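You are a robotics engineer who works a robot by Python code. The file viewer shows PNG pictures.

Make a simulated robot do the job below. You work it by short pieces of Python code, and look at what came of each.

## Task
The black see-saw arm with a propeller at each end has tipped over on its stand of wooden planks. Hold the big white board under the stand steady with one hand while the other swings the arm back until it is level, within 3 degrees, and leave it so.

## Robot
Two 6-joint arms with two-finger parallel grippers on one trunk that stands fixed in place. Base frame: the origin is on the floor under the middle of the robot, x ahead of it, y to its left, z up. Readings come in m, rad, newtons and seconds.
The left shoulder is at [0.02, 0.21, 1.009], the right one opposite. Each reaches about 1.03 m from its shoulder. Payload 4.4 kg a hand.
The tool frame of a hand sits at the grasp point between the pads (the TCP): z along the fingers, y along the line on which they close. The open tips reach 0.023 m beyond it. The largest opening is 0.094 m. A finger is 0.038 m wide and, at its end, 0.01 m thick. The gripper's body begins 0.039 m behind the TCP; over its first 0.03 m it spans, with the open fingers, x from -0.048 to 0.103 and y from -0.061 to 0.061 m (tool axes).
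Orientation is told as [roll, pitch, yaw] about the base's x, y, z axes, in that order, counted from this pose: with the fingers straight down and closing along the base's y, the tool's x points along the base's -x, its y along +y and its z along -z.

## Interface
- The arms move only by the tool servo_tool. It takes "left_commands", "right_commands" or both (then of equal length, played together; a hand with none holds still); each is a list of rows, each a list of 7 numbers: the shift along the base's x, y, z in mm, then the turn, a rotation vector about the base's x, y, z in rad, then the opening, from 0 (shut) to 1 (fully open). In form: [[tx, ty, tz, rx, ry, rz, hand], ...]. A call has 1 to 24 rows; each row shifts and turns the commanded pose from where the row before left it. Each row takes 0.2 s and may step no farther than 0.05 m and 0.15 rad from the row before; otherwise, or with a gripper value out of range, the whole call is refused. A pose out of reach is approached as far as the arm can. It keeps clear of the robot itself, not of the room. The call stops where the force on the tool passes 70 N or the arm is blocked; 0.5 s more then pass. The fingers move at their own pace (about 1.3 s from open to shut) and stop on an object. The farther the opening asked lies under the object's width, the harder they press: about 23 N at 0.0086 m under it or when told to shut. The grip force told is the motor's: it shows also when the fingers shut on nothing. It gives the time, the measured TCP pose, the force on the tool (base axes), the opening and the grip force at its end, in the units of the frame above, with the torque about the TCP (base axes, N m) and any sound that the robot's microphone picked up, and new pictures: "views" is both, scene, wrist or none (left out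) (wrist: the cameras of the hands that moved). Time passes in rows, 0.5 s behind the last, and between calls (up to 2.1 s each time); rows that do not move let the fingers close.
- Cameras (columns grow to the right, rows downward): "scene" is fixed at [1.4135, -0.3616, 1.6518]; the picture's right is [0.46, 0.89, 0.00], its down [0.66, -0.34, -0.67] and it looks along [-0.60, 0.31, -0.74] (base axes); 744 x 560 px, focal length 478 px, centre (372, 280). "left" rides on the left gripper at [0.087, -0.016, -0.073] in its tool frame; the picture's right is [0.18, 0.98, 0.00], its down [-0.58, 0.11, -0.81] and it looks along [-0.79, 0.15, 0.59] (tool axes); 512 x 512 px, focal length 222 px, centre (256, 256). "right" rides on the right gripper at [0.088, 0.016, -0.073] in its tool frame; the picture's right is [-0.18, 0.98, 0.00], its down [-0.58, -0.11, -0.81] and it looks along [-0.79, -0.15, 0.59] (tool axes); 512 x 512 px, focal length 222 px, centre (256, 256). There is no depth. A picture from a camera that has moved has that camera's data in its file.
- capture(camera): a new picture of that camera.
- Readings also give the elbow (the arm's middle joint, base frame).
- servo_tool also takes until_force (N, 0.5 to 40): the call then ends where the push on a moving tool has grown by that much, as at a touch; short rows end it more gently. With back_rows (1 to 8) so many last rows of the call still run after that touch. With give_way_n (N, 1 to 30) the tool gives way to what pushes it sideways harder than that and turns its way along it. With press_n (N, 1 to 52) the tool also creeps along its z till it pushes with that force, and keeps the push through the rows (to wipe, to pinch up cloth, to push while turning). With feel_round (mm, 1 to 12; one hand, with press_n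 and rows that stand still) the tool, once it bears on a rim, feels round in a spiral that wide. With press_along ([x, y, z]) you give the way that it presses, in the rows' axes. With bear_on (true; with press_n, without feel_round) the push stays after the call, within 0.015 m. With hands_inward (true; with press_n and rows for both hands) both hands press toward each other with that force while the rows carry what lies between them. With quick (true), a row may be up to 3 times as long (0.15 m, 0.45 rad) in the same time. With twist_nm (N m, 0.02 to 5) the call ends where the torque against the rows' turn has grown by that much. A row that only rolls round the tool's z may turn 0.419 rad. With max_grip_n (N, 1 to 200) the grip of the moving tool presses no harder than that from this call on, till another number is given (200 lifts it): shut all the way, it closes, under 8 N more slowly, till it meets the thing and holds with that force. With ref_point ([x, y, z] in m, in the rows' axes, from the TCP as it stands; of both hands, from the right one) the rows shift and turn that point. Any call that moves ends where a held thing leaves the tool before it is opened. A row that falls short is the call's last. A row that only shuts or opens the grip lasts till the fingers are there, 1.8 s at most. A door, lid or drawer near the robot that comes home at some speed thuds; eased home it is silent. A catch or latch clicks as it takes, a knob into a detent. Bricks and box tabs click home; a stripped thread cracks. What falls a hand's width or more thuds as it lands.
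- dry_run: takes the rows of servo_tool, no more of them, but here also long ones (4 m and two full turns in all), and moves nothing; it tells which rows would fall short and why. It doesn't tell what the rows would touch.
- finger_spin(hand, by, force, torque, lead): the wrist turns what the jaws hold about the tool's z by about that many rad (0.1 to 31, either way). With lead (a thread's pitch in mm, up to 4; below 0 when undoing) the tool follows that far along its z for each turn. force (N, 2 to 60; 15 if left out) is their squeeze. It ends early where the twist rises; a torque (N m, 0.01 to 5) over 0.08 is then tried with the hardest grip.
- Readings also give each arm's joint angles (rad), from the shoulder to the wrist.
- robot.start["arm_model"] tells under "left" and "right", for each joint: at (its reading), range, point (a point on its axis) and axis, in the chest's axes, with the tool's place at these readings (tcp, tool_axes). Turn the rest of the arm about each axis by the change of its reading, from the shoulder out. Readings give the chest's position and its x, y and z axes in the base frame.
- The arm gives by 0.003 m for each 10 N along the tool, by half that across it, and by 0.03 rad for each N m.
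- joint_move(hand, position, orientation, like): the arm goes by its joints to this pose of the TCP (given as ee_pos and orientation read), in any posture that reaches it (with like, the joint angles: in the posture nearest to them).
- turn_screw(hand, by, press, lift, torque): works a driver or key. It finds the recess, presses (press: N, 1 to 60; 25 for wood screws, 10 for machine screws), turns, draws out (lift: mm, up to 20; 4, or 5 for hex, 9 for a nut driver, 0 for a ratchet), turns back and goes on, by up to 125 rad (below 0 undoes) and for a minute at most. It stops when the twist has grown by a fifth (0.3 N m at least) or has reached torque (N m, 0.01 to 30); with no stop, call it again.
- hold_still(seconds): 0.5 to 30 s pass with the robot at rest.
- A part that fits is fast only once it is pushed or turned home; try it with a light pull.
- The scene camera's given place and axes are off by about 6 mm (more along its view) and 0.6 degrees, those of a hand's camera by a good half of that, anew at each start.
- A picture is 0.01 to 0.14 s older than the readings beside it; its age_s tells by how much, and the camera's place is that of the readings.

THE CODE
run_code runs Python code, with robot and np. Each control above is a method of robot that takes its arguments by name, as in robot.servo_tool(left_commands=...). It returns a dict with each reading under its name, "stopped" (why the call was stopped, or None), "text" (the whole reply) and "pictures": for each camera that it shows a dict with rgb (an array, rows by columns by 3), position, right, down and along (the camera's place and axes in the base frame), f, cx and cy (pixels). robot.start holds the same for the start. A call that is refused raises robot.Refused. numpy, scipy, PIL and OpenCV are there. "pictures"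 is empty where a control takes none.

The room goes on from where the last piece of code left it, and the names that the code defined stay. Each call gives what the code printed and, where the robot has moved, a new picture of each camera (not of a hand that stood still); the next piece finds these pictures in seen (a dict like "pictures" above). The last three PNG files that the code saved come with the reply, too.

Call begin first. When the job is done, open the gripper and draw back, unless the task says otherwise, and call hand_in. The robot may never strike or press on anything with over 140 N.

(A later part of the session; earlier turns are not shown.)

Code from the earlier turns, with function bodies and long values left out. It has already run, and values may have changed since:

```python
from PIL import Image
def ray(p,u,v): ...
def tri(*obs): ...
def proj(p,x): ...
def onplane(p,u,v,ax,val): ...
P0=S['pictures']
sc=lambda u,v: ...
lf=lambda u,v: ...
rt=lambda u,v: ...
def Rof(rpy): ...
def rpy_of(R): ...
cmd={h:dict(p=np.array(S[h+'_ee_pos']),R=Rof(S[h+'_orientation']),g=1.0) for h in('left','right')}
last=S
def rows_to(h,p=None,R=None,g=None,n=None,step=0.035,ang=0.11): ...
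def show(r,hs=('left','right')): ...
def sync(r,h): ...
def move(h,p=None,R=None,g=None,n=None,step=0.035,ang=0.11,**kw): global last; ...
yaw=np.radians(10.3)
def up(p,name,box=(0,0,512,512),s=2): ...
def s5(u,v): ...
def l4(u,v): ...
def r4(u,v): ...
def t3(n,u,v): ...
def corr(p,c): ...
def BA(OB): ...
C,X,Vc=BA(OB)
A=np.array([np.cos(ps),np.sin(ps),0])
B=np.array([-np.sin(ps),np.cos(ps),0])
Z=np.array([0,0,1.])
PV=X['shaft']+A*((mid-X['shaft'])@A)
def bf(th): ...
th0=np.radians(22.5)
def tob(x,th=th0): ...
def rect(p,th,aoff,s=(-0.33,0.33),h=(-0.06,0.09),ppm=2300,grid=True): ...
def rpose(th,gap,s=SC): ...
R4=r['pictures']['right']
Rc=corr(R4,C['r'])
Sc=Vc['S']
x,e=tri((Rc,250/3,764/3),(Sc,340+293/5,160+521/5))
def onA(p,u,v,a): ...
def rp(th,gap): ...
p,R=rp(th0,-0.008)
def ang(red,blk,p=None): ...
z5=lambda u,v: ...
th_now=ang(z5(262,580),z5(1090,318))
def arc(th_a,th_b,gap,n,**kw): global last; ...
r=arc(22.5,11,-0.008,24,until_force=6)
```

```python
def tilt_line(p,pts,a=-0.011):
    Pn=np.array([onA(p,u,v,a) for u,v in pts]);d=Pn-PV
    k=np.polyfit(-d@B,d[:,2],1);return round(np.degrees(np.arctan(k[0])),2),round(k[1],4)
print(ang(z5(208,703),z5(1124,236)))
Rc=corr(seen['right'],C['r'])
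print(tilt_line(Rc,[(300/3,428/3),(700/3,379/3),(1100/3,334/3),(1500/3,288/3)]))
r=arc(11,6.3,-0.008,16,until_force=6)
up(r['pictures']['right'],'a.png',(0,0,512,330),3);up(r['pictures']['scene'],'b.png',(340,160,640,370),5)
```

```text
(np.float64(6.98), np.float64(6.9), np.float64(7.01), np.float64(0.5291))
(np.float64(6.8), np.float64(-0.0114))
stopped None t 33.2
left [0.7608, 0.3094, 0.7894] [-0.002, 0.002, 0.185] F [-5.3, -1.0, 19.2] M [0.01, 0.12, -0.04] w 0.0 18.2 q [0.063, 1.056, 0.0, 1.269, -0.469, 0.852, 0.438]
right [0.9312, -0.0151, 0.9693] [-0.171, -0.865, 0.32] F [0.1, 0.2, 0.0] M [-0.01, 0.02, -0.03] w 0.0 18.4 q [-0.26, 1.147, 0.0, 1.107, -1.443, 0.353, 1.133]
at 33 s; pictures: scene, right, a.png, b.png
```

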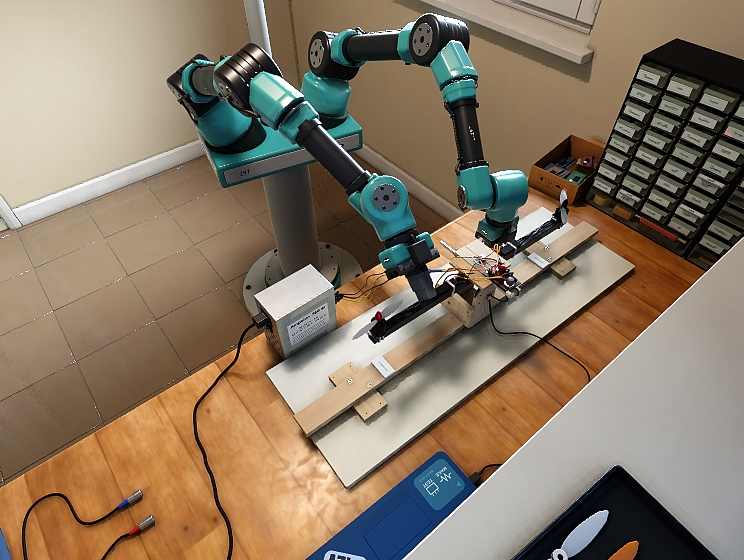

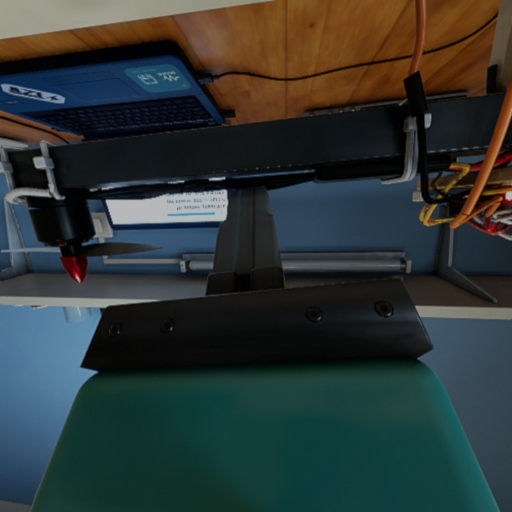

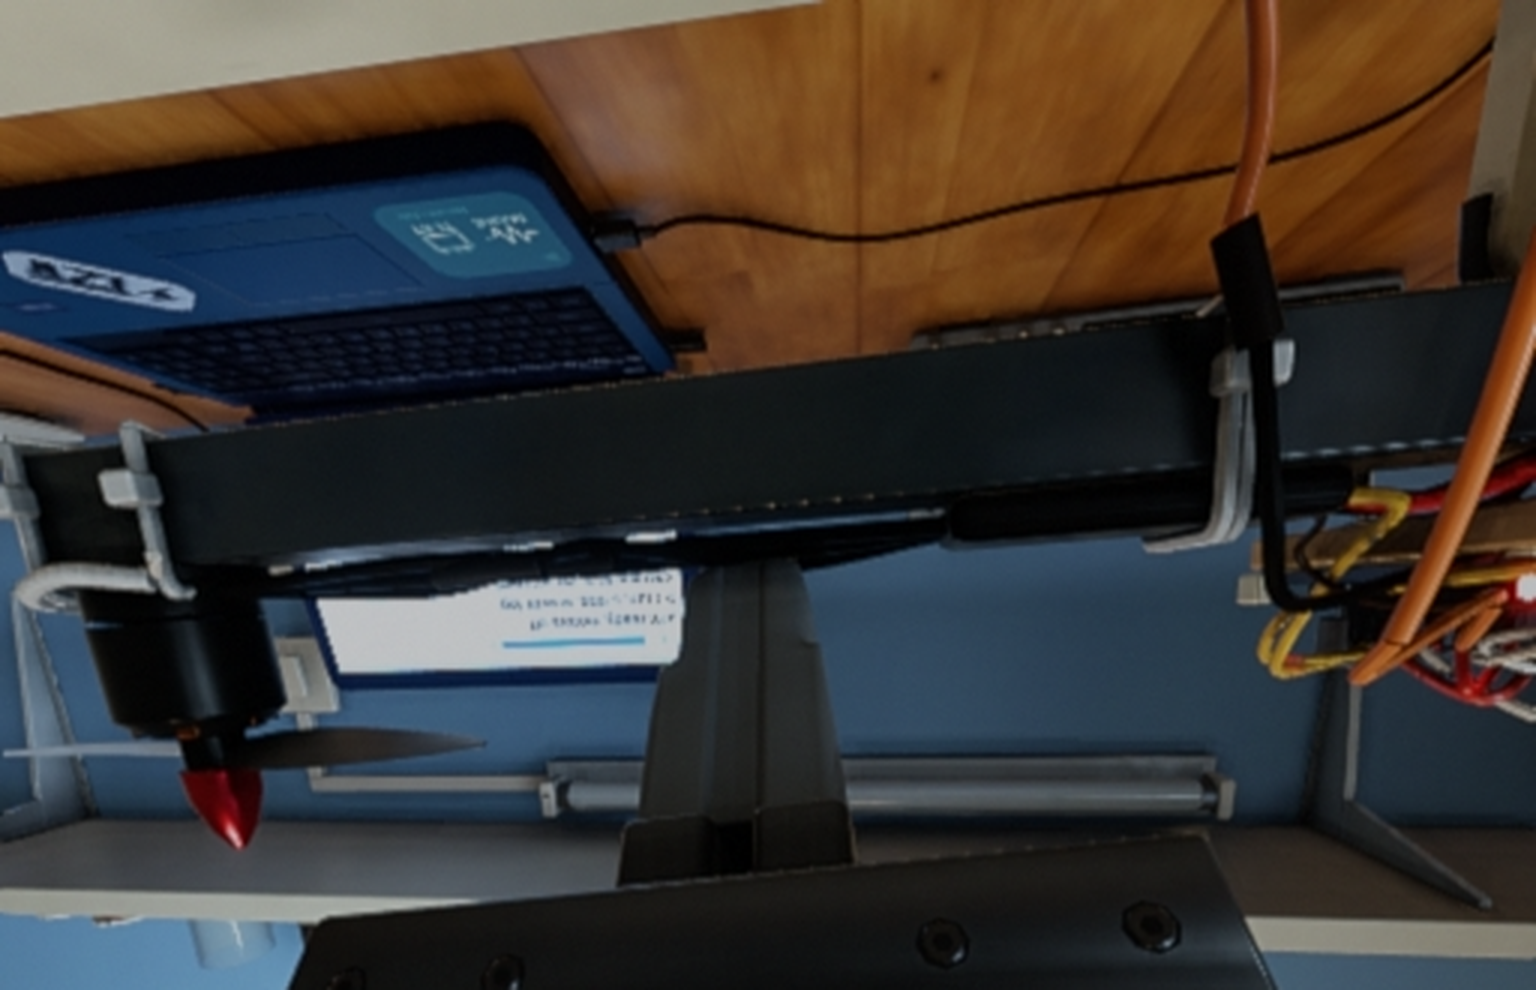

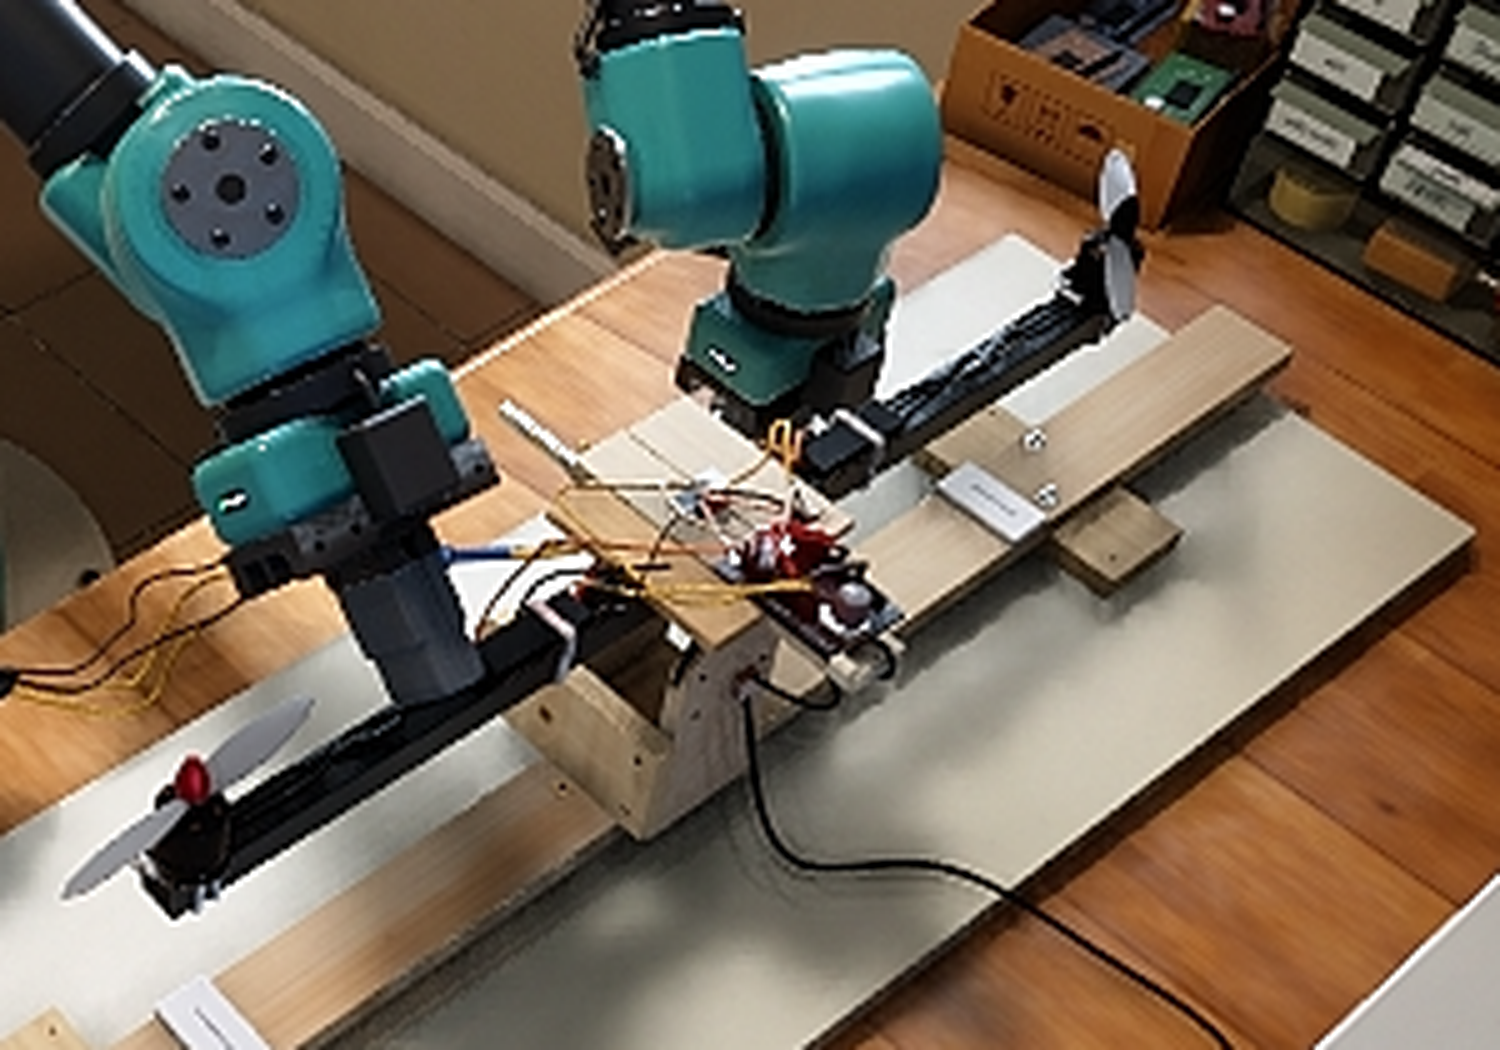

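```python
print(ang(z5(191,755),z5(1135,195)))
Rc=corr(seen['right'],C['r'])
t=tilt_line(Rc,[(220/3,432/3),(700/3,374/3),(1100/3,328/3),(1480/3,284/3)]);print(t)
# board's far edge as a level reference in the same picture
print('board edge',[onplane(Rc,u/3,v/3,2,0.770) for u,v in((0,119),(820,2))])
d=min(max(t[0],0),2.5)
r=arc(6.3,6.3-d,-0.008,10,until_force=6)
up(r['pictures']['right'],'a.png',(0,0,512,330),3);up(r['pictures']['scene'],'b.png',(340,160,640,370),5)
```

```text
(np.float64(1.75), np.float64(1.82), np.float64(1.64), np.float64(0.5287))
(np.float64(1.84), np.float64(-0.0109))
board edge [array([ 1.1287, -0.2684,  0.77  ]), array([1.0743, 0.0214, 0.77  ])]
stopped None t 35.5
left [0.7609, 0.3094, 0.7894] [-0.002, 0.002, 0.185] F [-4.8, -1.4, 19.8] M [0.0, 0.16, 0.02] w 0.0 17.9 q [0.063, 1.056, 0.0, 1.269, -0.469, 0.852, 0.438]
right [0.9301, -0.0161, 0.9643] [-0.122, -0.869, 0.28] F [-0.6, -0.4, 0.0] M [0.01, 0.03, 0.01] w 0.0 18.6 q [-0.25, 1.147, 0.0, 1.121, -1.468, 0.323, 1.18]
at 36 s; pictures: scene, right, a.png, b.png
```

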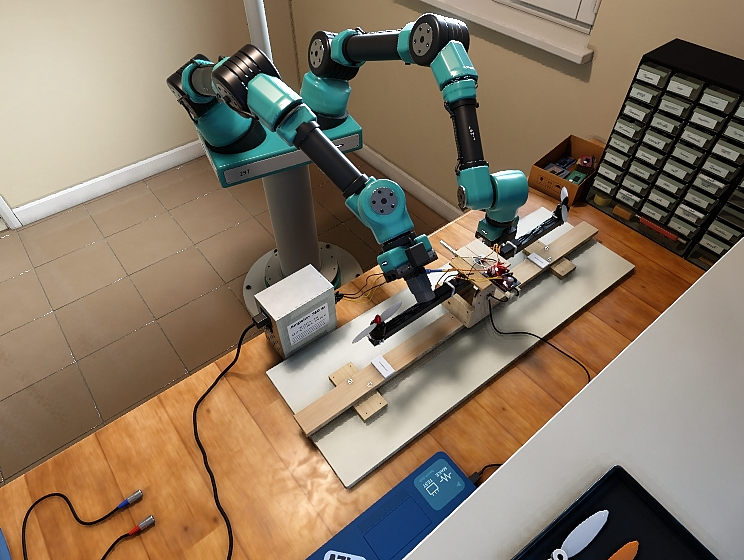

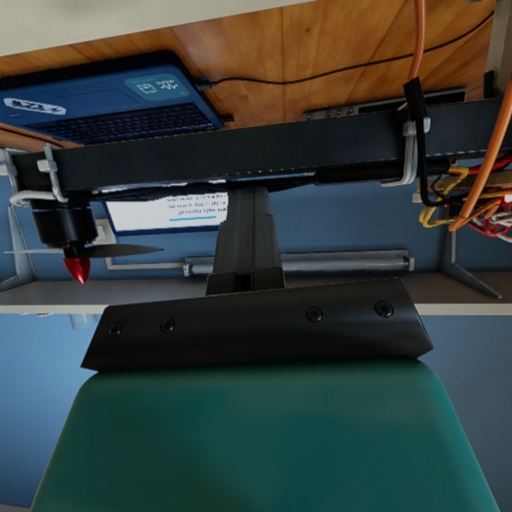

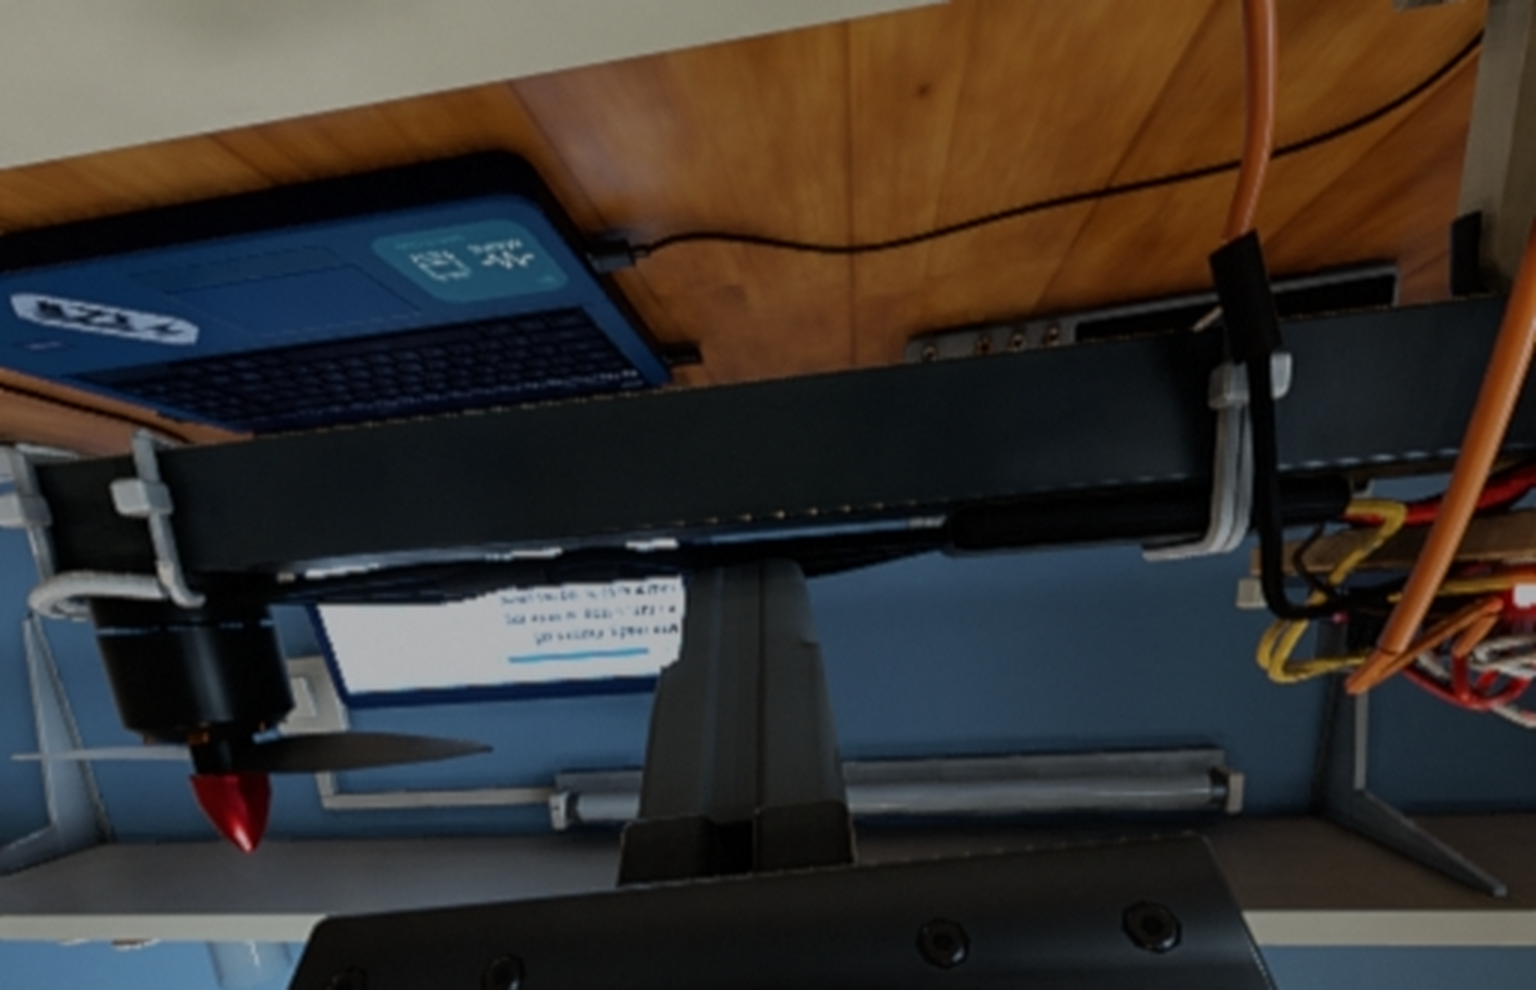

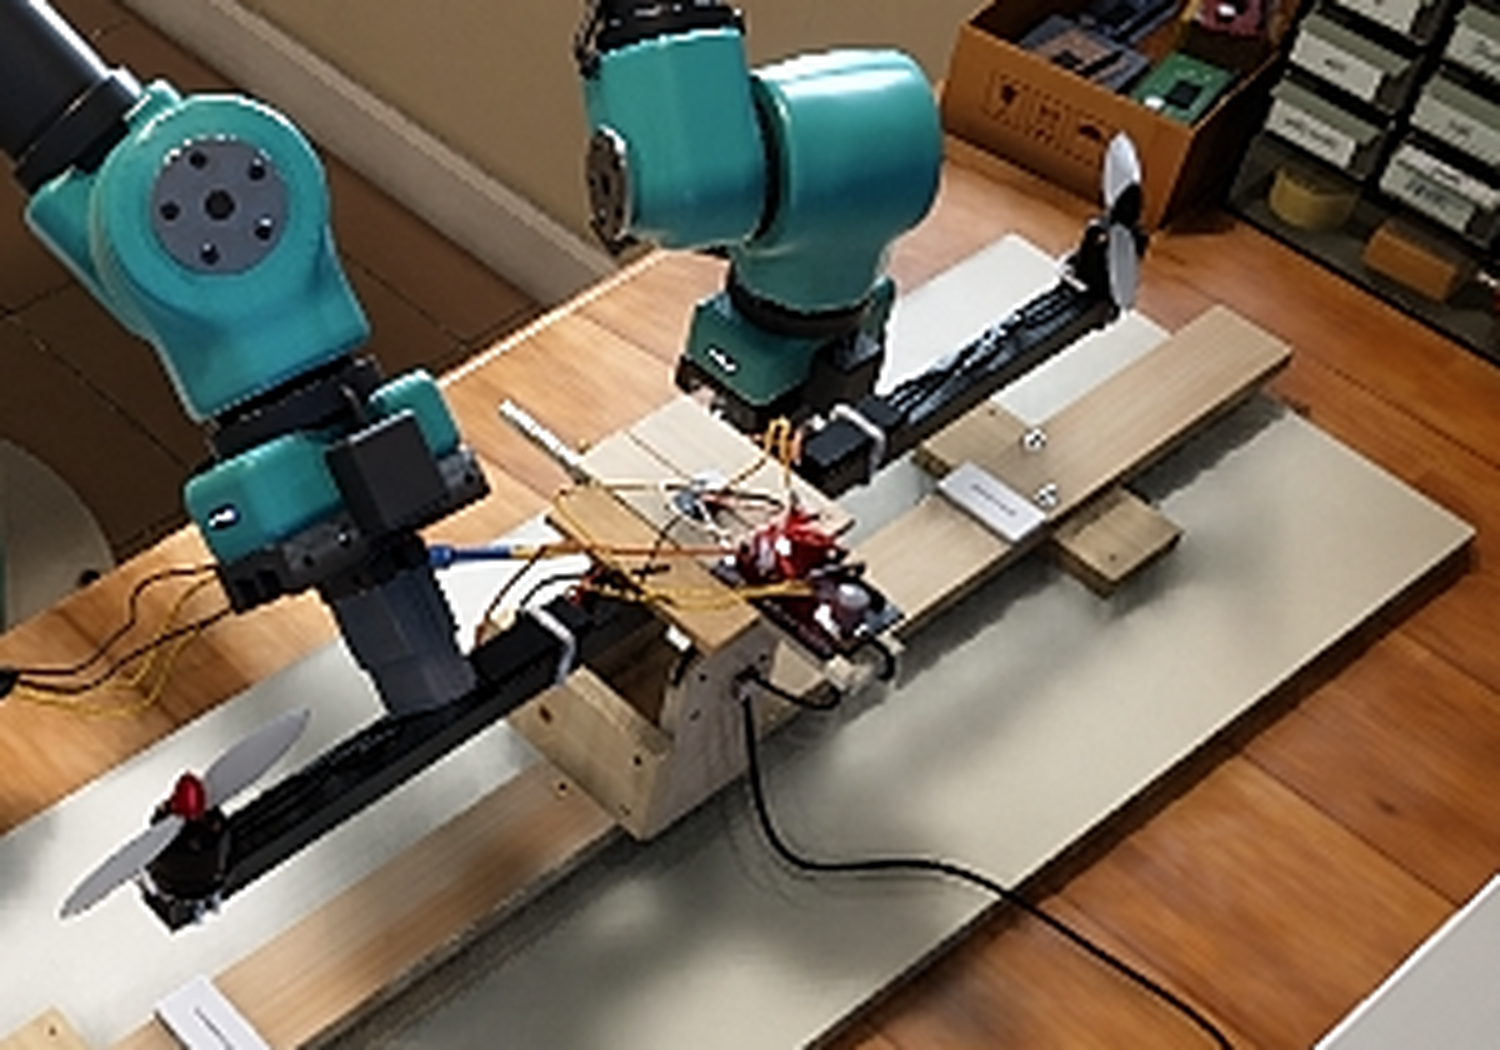

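```python
print(ang(z5(187,773),z5(1137,180)))
Rc=corr(seen['right'],C['r'])
print(tilt_line(Rc,[(220/3,442/3),(700/3,388/3),(1100/3,342/3),(1480/3,298/3)]))
p=cmd['right']['p'].copy()
r=move('right',p+Z*0.012,n=10)
r=move('right',p+Z*0.04,n=6)
r=robot.hold_still(seconds=4);show(r)
def cap(c):
    r=robot.capture(camera=c);return r['pictures'][c]
R5=cap('right');S5=cap('scene')
up(R5,'a.png',(0,0,512,330),3);up(S5,'b.png',(340,160,640,370),5)
```

```text
(np.float64(-0.28), np.float64(-0.07), np.float64(-0.54), np.float64(0.5269))
(np.float64(0.18), np.float64(-0.0105))
stopped None t 37.8
right [0.9302, -0.015, 0.9762] [-0.122, -0.869, 0.28] F [0.1, -0.2, 0.0] M [-0.01, 0.01, 0.02] w 0.0 17.6 q [-0.262, 1.138, 0.0, 1.107, -1.4, 0.335, 1.117]
stopped None t 39.5
right [0.9314, -0.0149, 1.0058] [-0.121, -0.873, 0.282] F [-0.3, 0.1, -0.3] M [0.01, -0.01, 0.02] w 0.0 17.8 q [-0.286, 1.117, 0.0, 1.072, -1.253, 0.367, 0.976]
stopped None t 43.5
left [0.7609, 0.3094, 0.7894] [-0.002, 0.002, 0.185] F [-5.5, -1.0, 18.9] M [0.02, 0.13, -0.02] w 0.0 17.9 q [0.063, 1.056, 0.0, 1.267, -0.469, 0.852, 0.438]
right [0.9314, -0.015, 1.0054] [-0.122, -0.874, 0.28] F [0.7, 1.6, 1.0] M [-0.04, 0.02, -0.01] w 0.0 18.0 q [-0.284, 1.117, 0.0, 1.073, -1.255, 0.367, 0.976]
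at 43 s; pictures: scene, right, a.png, b.png
```

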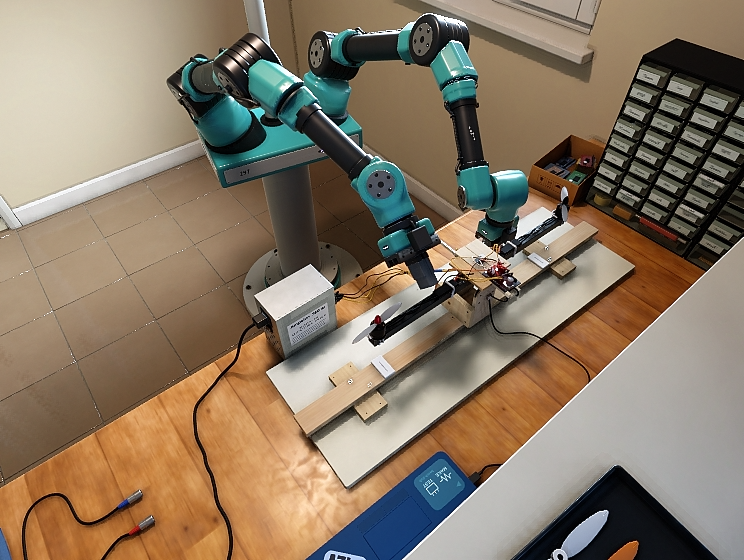

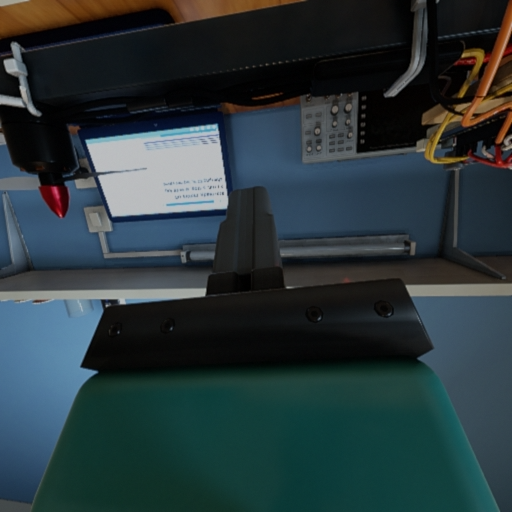

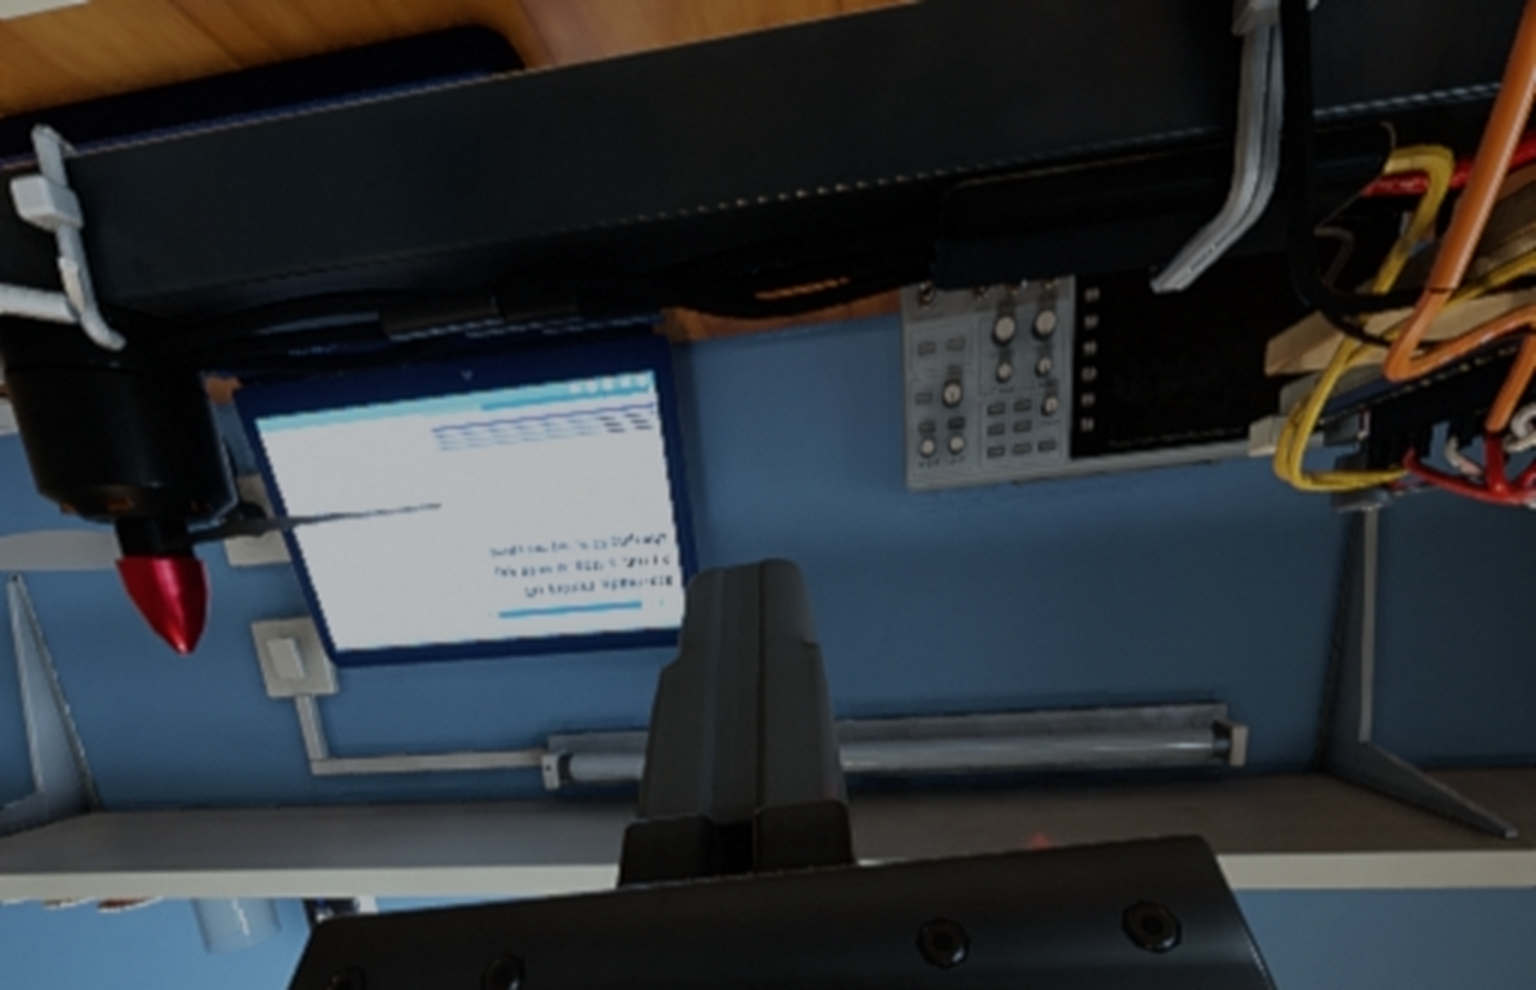

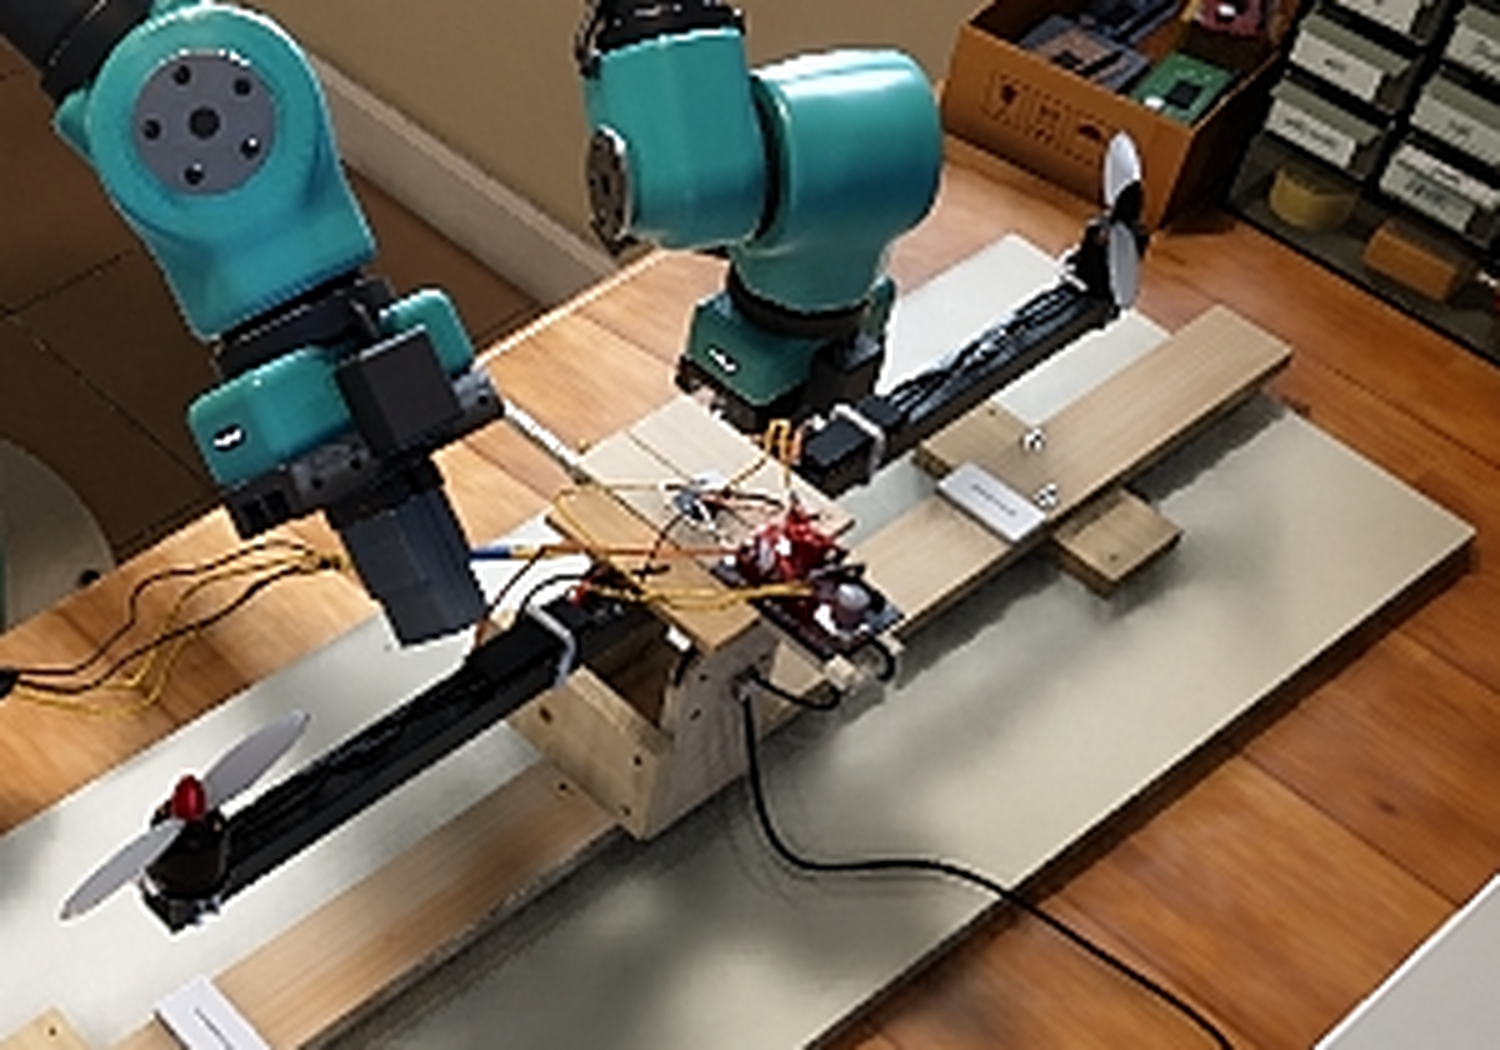

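```python
r=move('right',cmd['right']['p']+Z*0.04-A*0.08,step=0.015)
r=move('right',[0.66,-0.02,1.08],Rof([0,-0.7,yaw]),step=0.025)
r=robot.servo_tool(left_commands=[[0,0,2,0,0,0,0]]*10);show(r,('left',));sync(r,'left')
r=move('left',cmd['left']['p']+Z*0.05-A*0.06,step=0.012)
r=move('left',[0.64,0.30,1.06],Rof([0,-0.5,yaw]),step=0.025,ang=0.07)
r=robot.servo_tool(left_commands=[[0,0,0,0,0,0,1]],right_commands=[[0,0,0,0,0,0,1]]);cmd['left']['g']=cmd['right']['g']=1
r=robot.hold_still(seconds=10);show(r)
R6=cap('right');L6=cap('left');S6=cap('scene')
Image.fromarray(np.vstack([rect(corr(R6,C['r']),0,-0.011),rect(corr(L6,C['l']),0,-0.011),rect(corr(S6,C['s']),0,0.009)])).save('a.png')
up(S6,'b.png',(340,160,640,370),5)
Image.fromarray(np.abs(S6['rgb'].astype(int)-P0['scene']['rgb']).clip(0,127).astype('u1')*2).save('c.png')
```

```text
stopped None t 45.0
right [0.8516, -0.0302, 1.0463] [-0.123, -0.873, 0.284] F [-0.8, -0.3, 0.0] M [-0.02, 0.02, 0.03] w 0.0 17.3 q [-0.272, 0.878, 0.0, 1.475, -1.705, 0.34, 1.447]
stopped None t 47.1
right [0.6564, -0.0196, 1.0797] [-0.004, -0.7, 0.186] F [-0.1, -0.6, -0.3] M [0.0, 0.03, 0.01] w 0.0 17.8 q [-0.408, 0.536, 0.0, 2.016, -1.6, 0.403, 1.573]
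stopped None t 49.4
left [0.7604, 0.3111, 0.8002] [-0.004, 0.002, 0.185] F [-0.4, -0.3, -0.8] M [-0.01, 0.0, -0.05] w 0.0 18.4 q [0.058, 1.04, 0.0, 1.272, -0.463, 0.864, 0.435]
stopped None t 51.3
left [0.7022, 0.2974, 0.8499] [-0.003, -0.001, 0.183] F [0.1, 0.6, 0.6] M [-0.04, -0.01, -0.01] w 0.0 17.5 q [0.023, 0.86, 0.0, 1.553, -0.501, 0.785, 0.527]
stopped None t 53.5
left [0.6426, 0.3, 1.0582] [0.003, -0.5, 0.178] F [-0.4, 0.2, 0.0] M [0.0, 0.01, 0.0] w 0.0 18.0 q [-0.061, 0.375, 0.0, 2.021, -1.1, 0.48, 1.086]
stopped None t 65.0
left [0.6426, 0.3001, 1.0583] [0.003, -0.5, 0.178] F [-0.1, 0.9, -0.5] M [0.0, 0.03, 0.0] w 0.094 0.1 q [-0.061, 0.375, 0.0, 2.021, -1.1, 0.48, 1.086]
right [0.6567, -0.0196, 1.0795] [-0.003, -0.701, 0.188] F [0.6, 0.1, -0.3] M [-0.03, -0.01, -0.01] w 0.0934 0.0 q [-0.408, 0.536, 0.0, 2.016, -1.595, 0.403, 1.569]
at 65 s; pictures: scene, right, left, a.png, b.png, c.png
```

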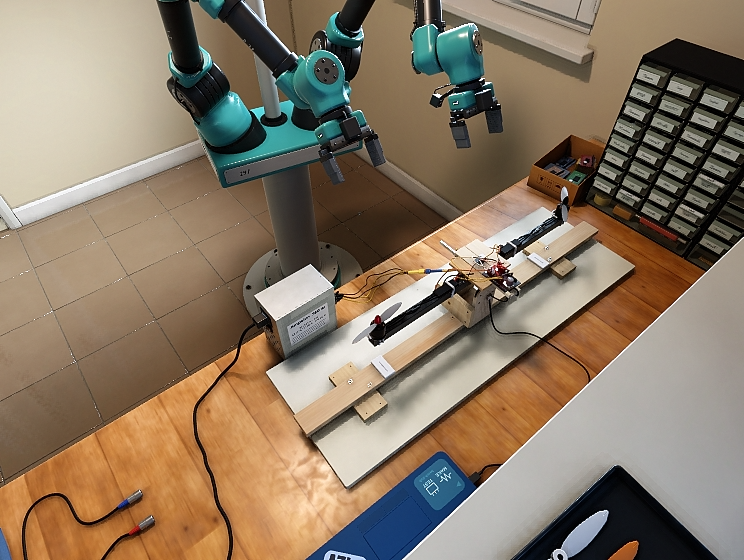

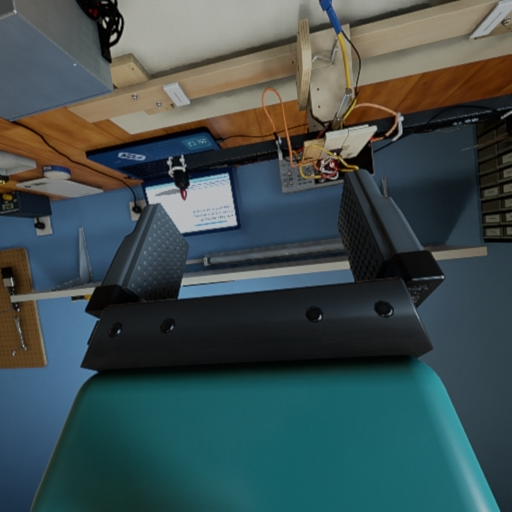

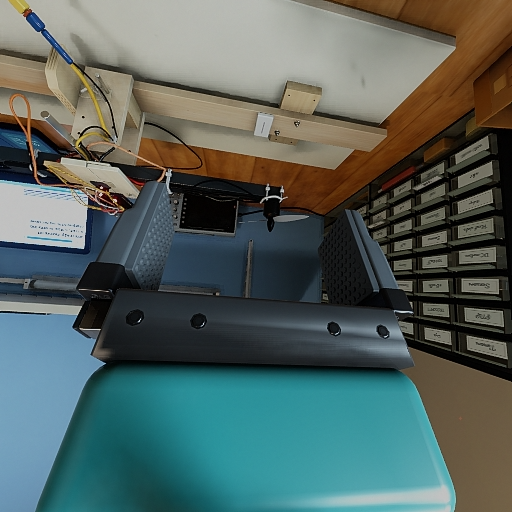

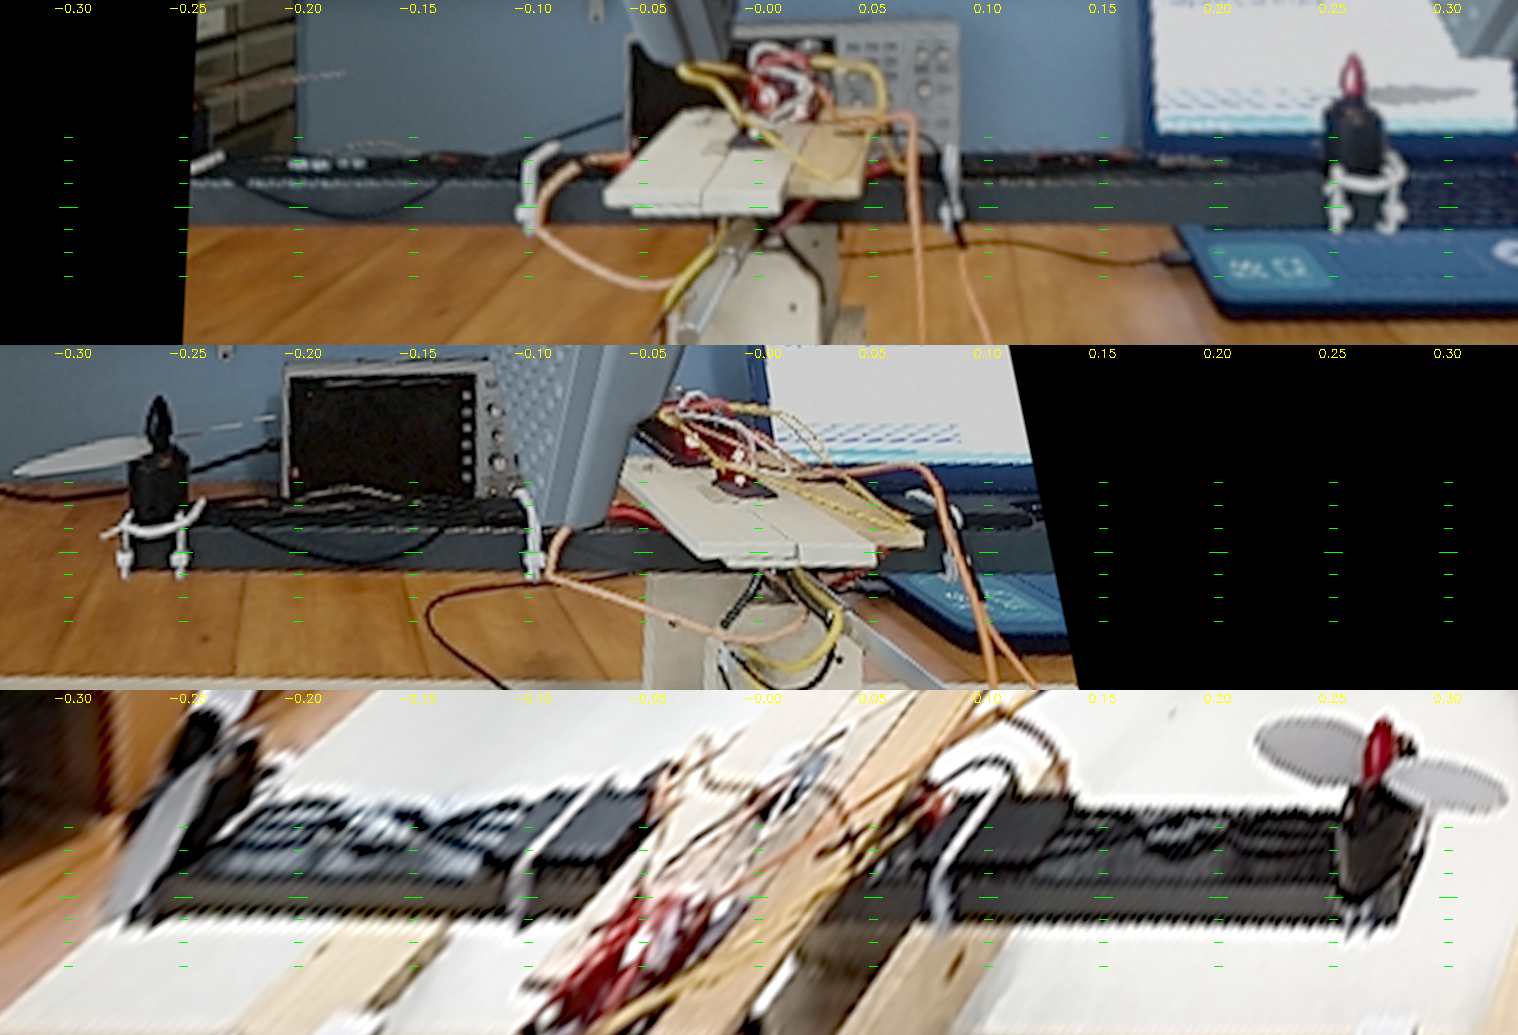

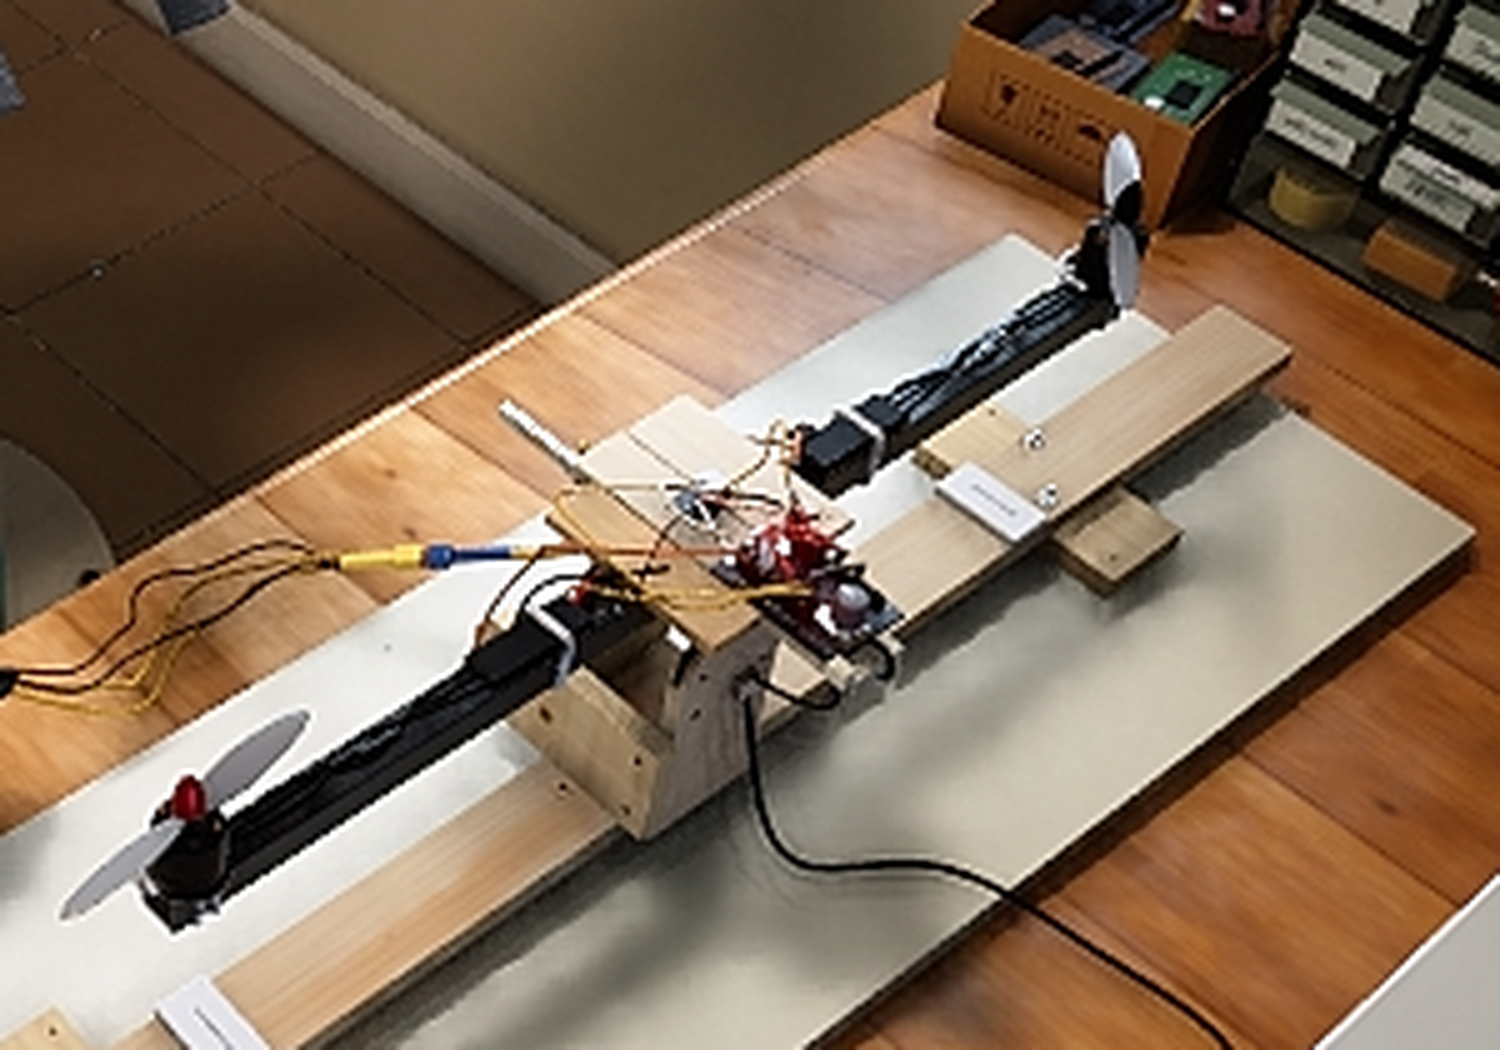

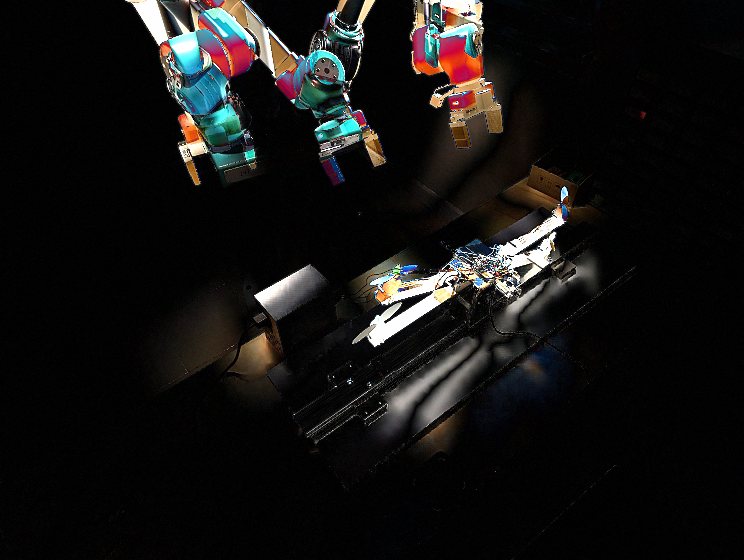

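Request:
hand_in()

```text
Handed in.
```

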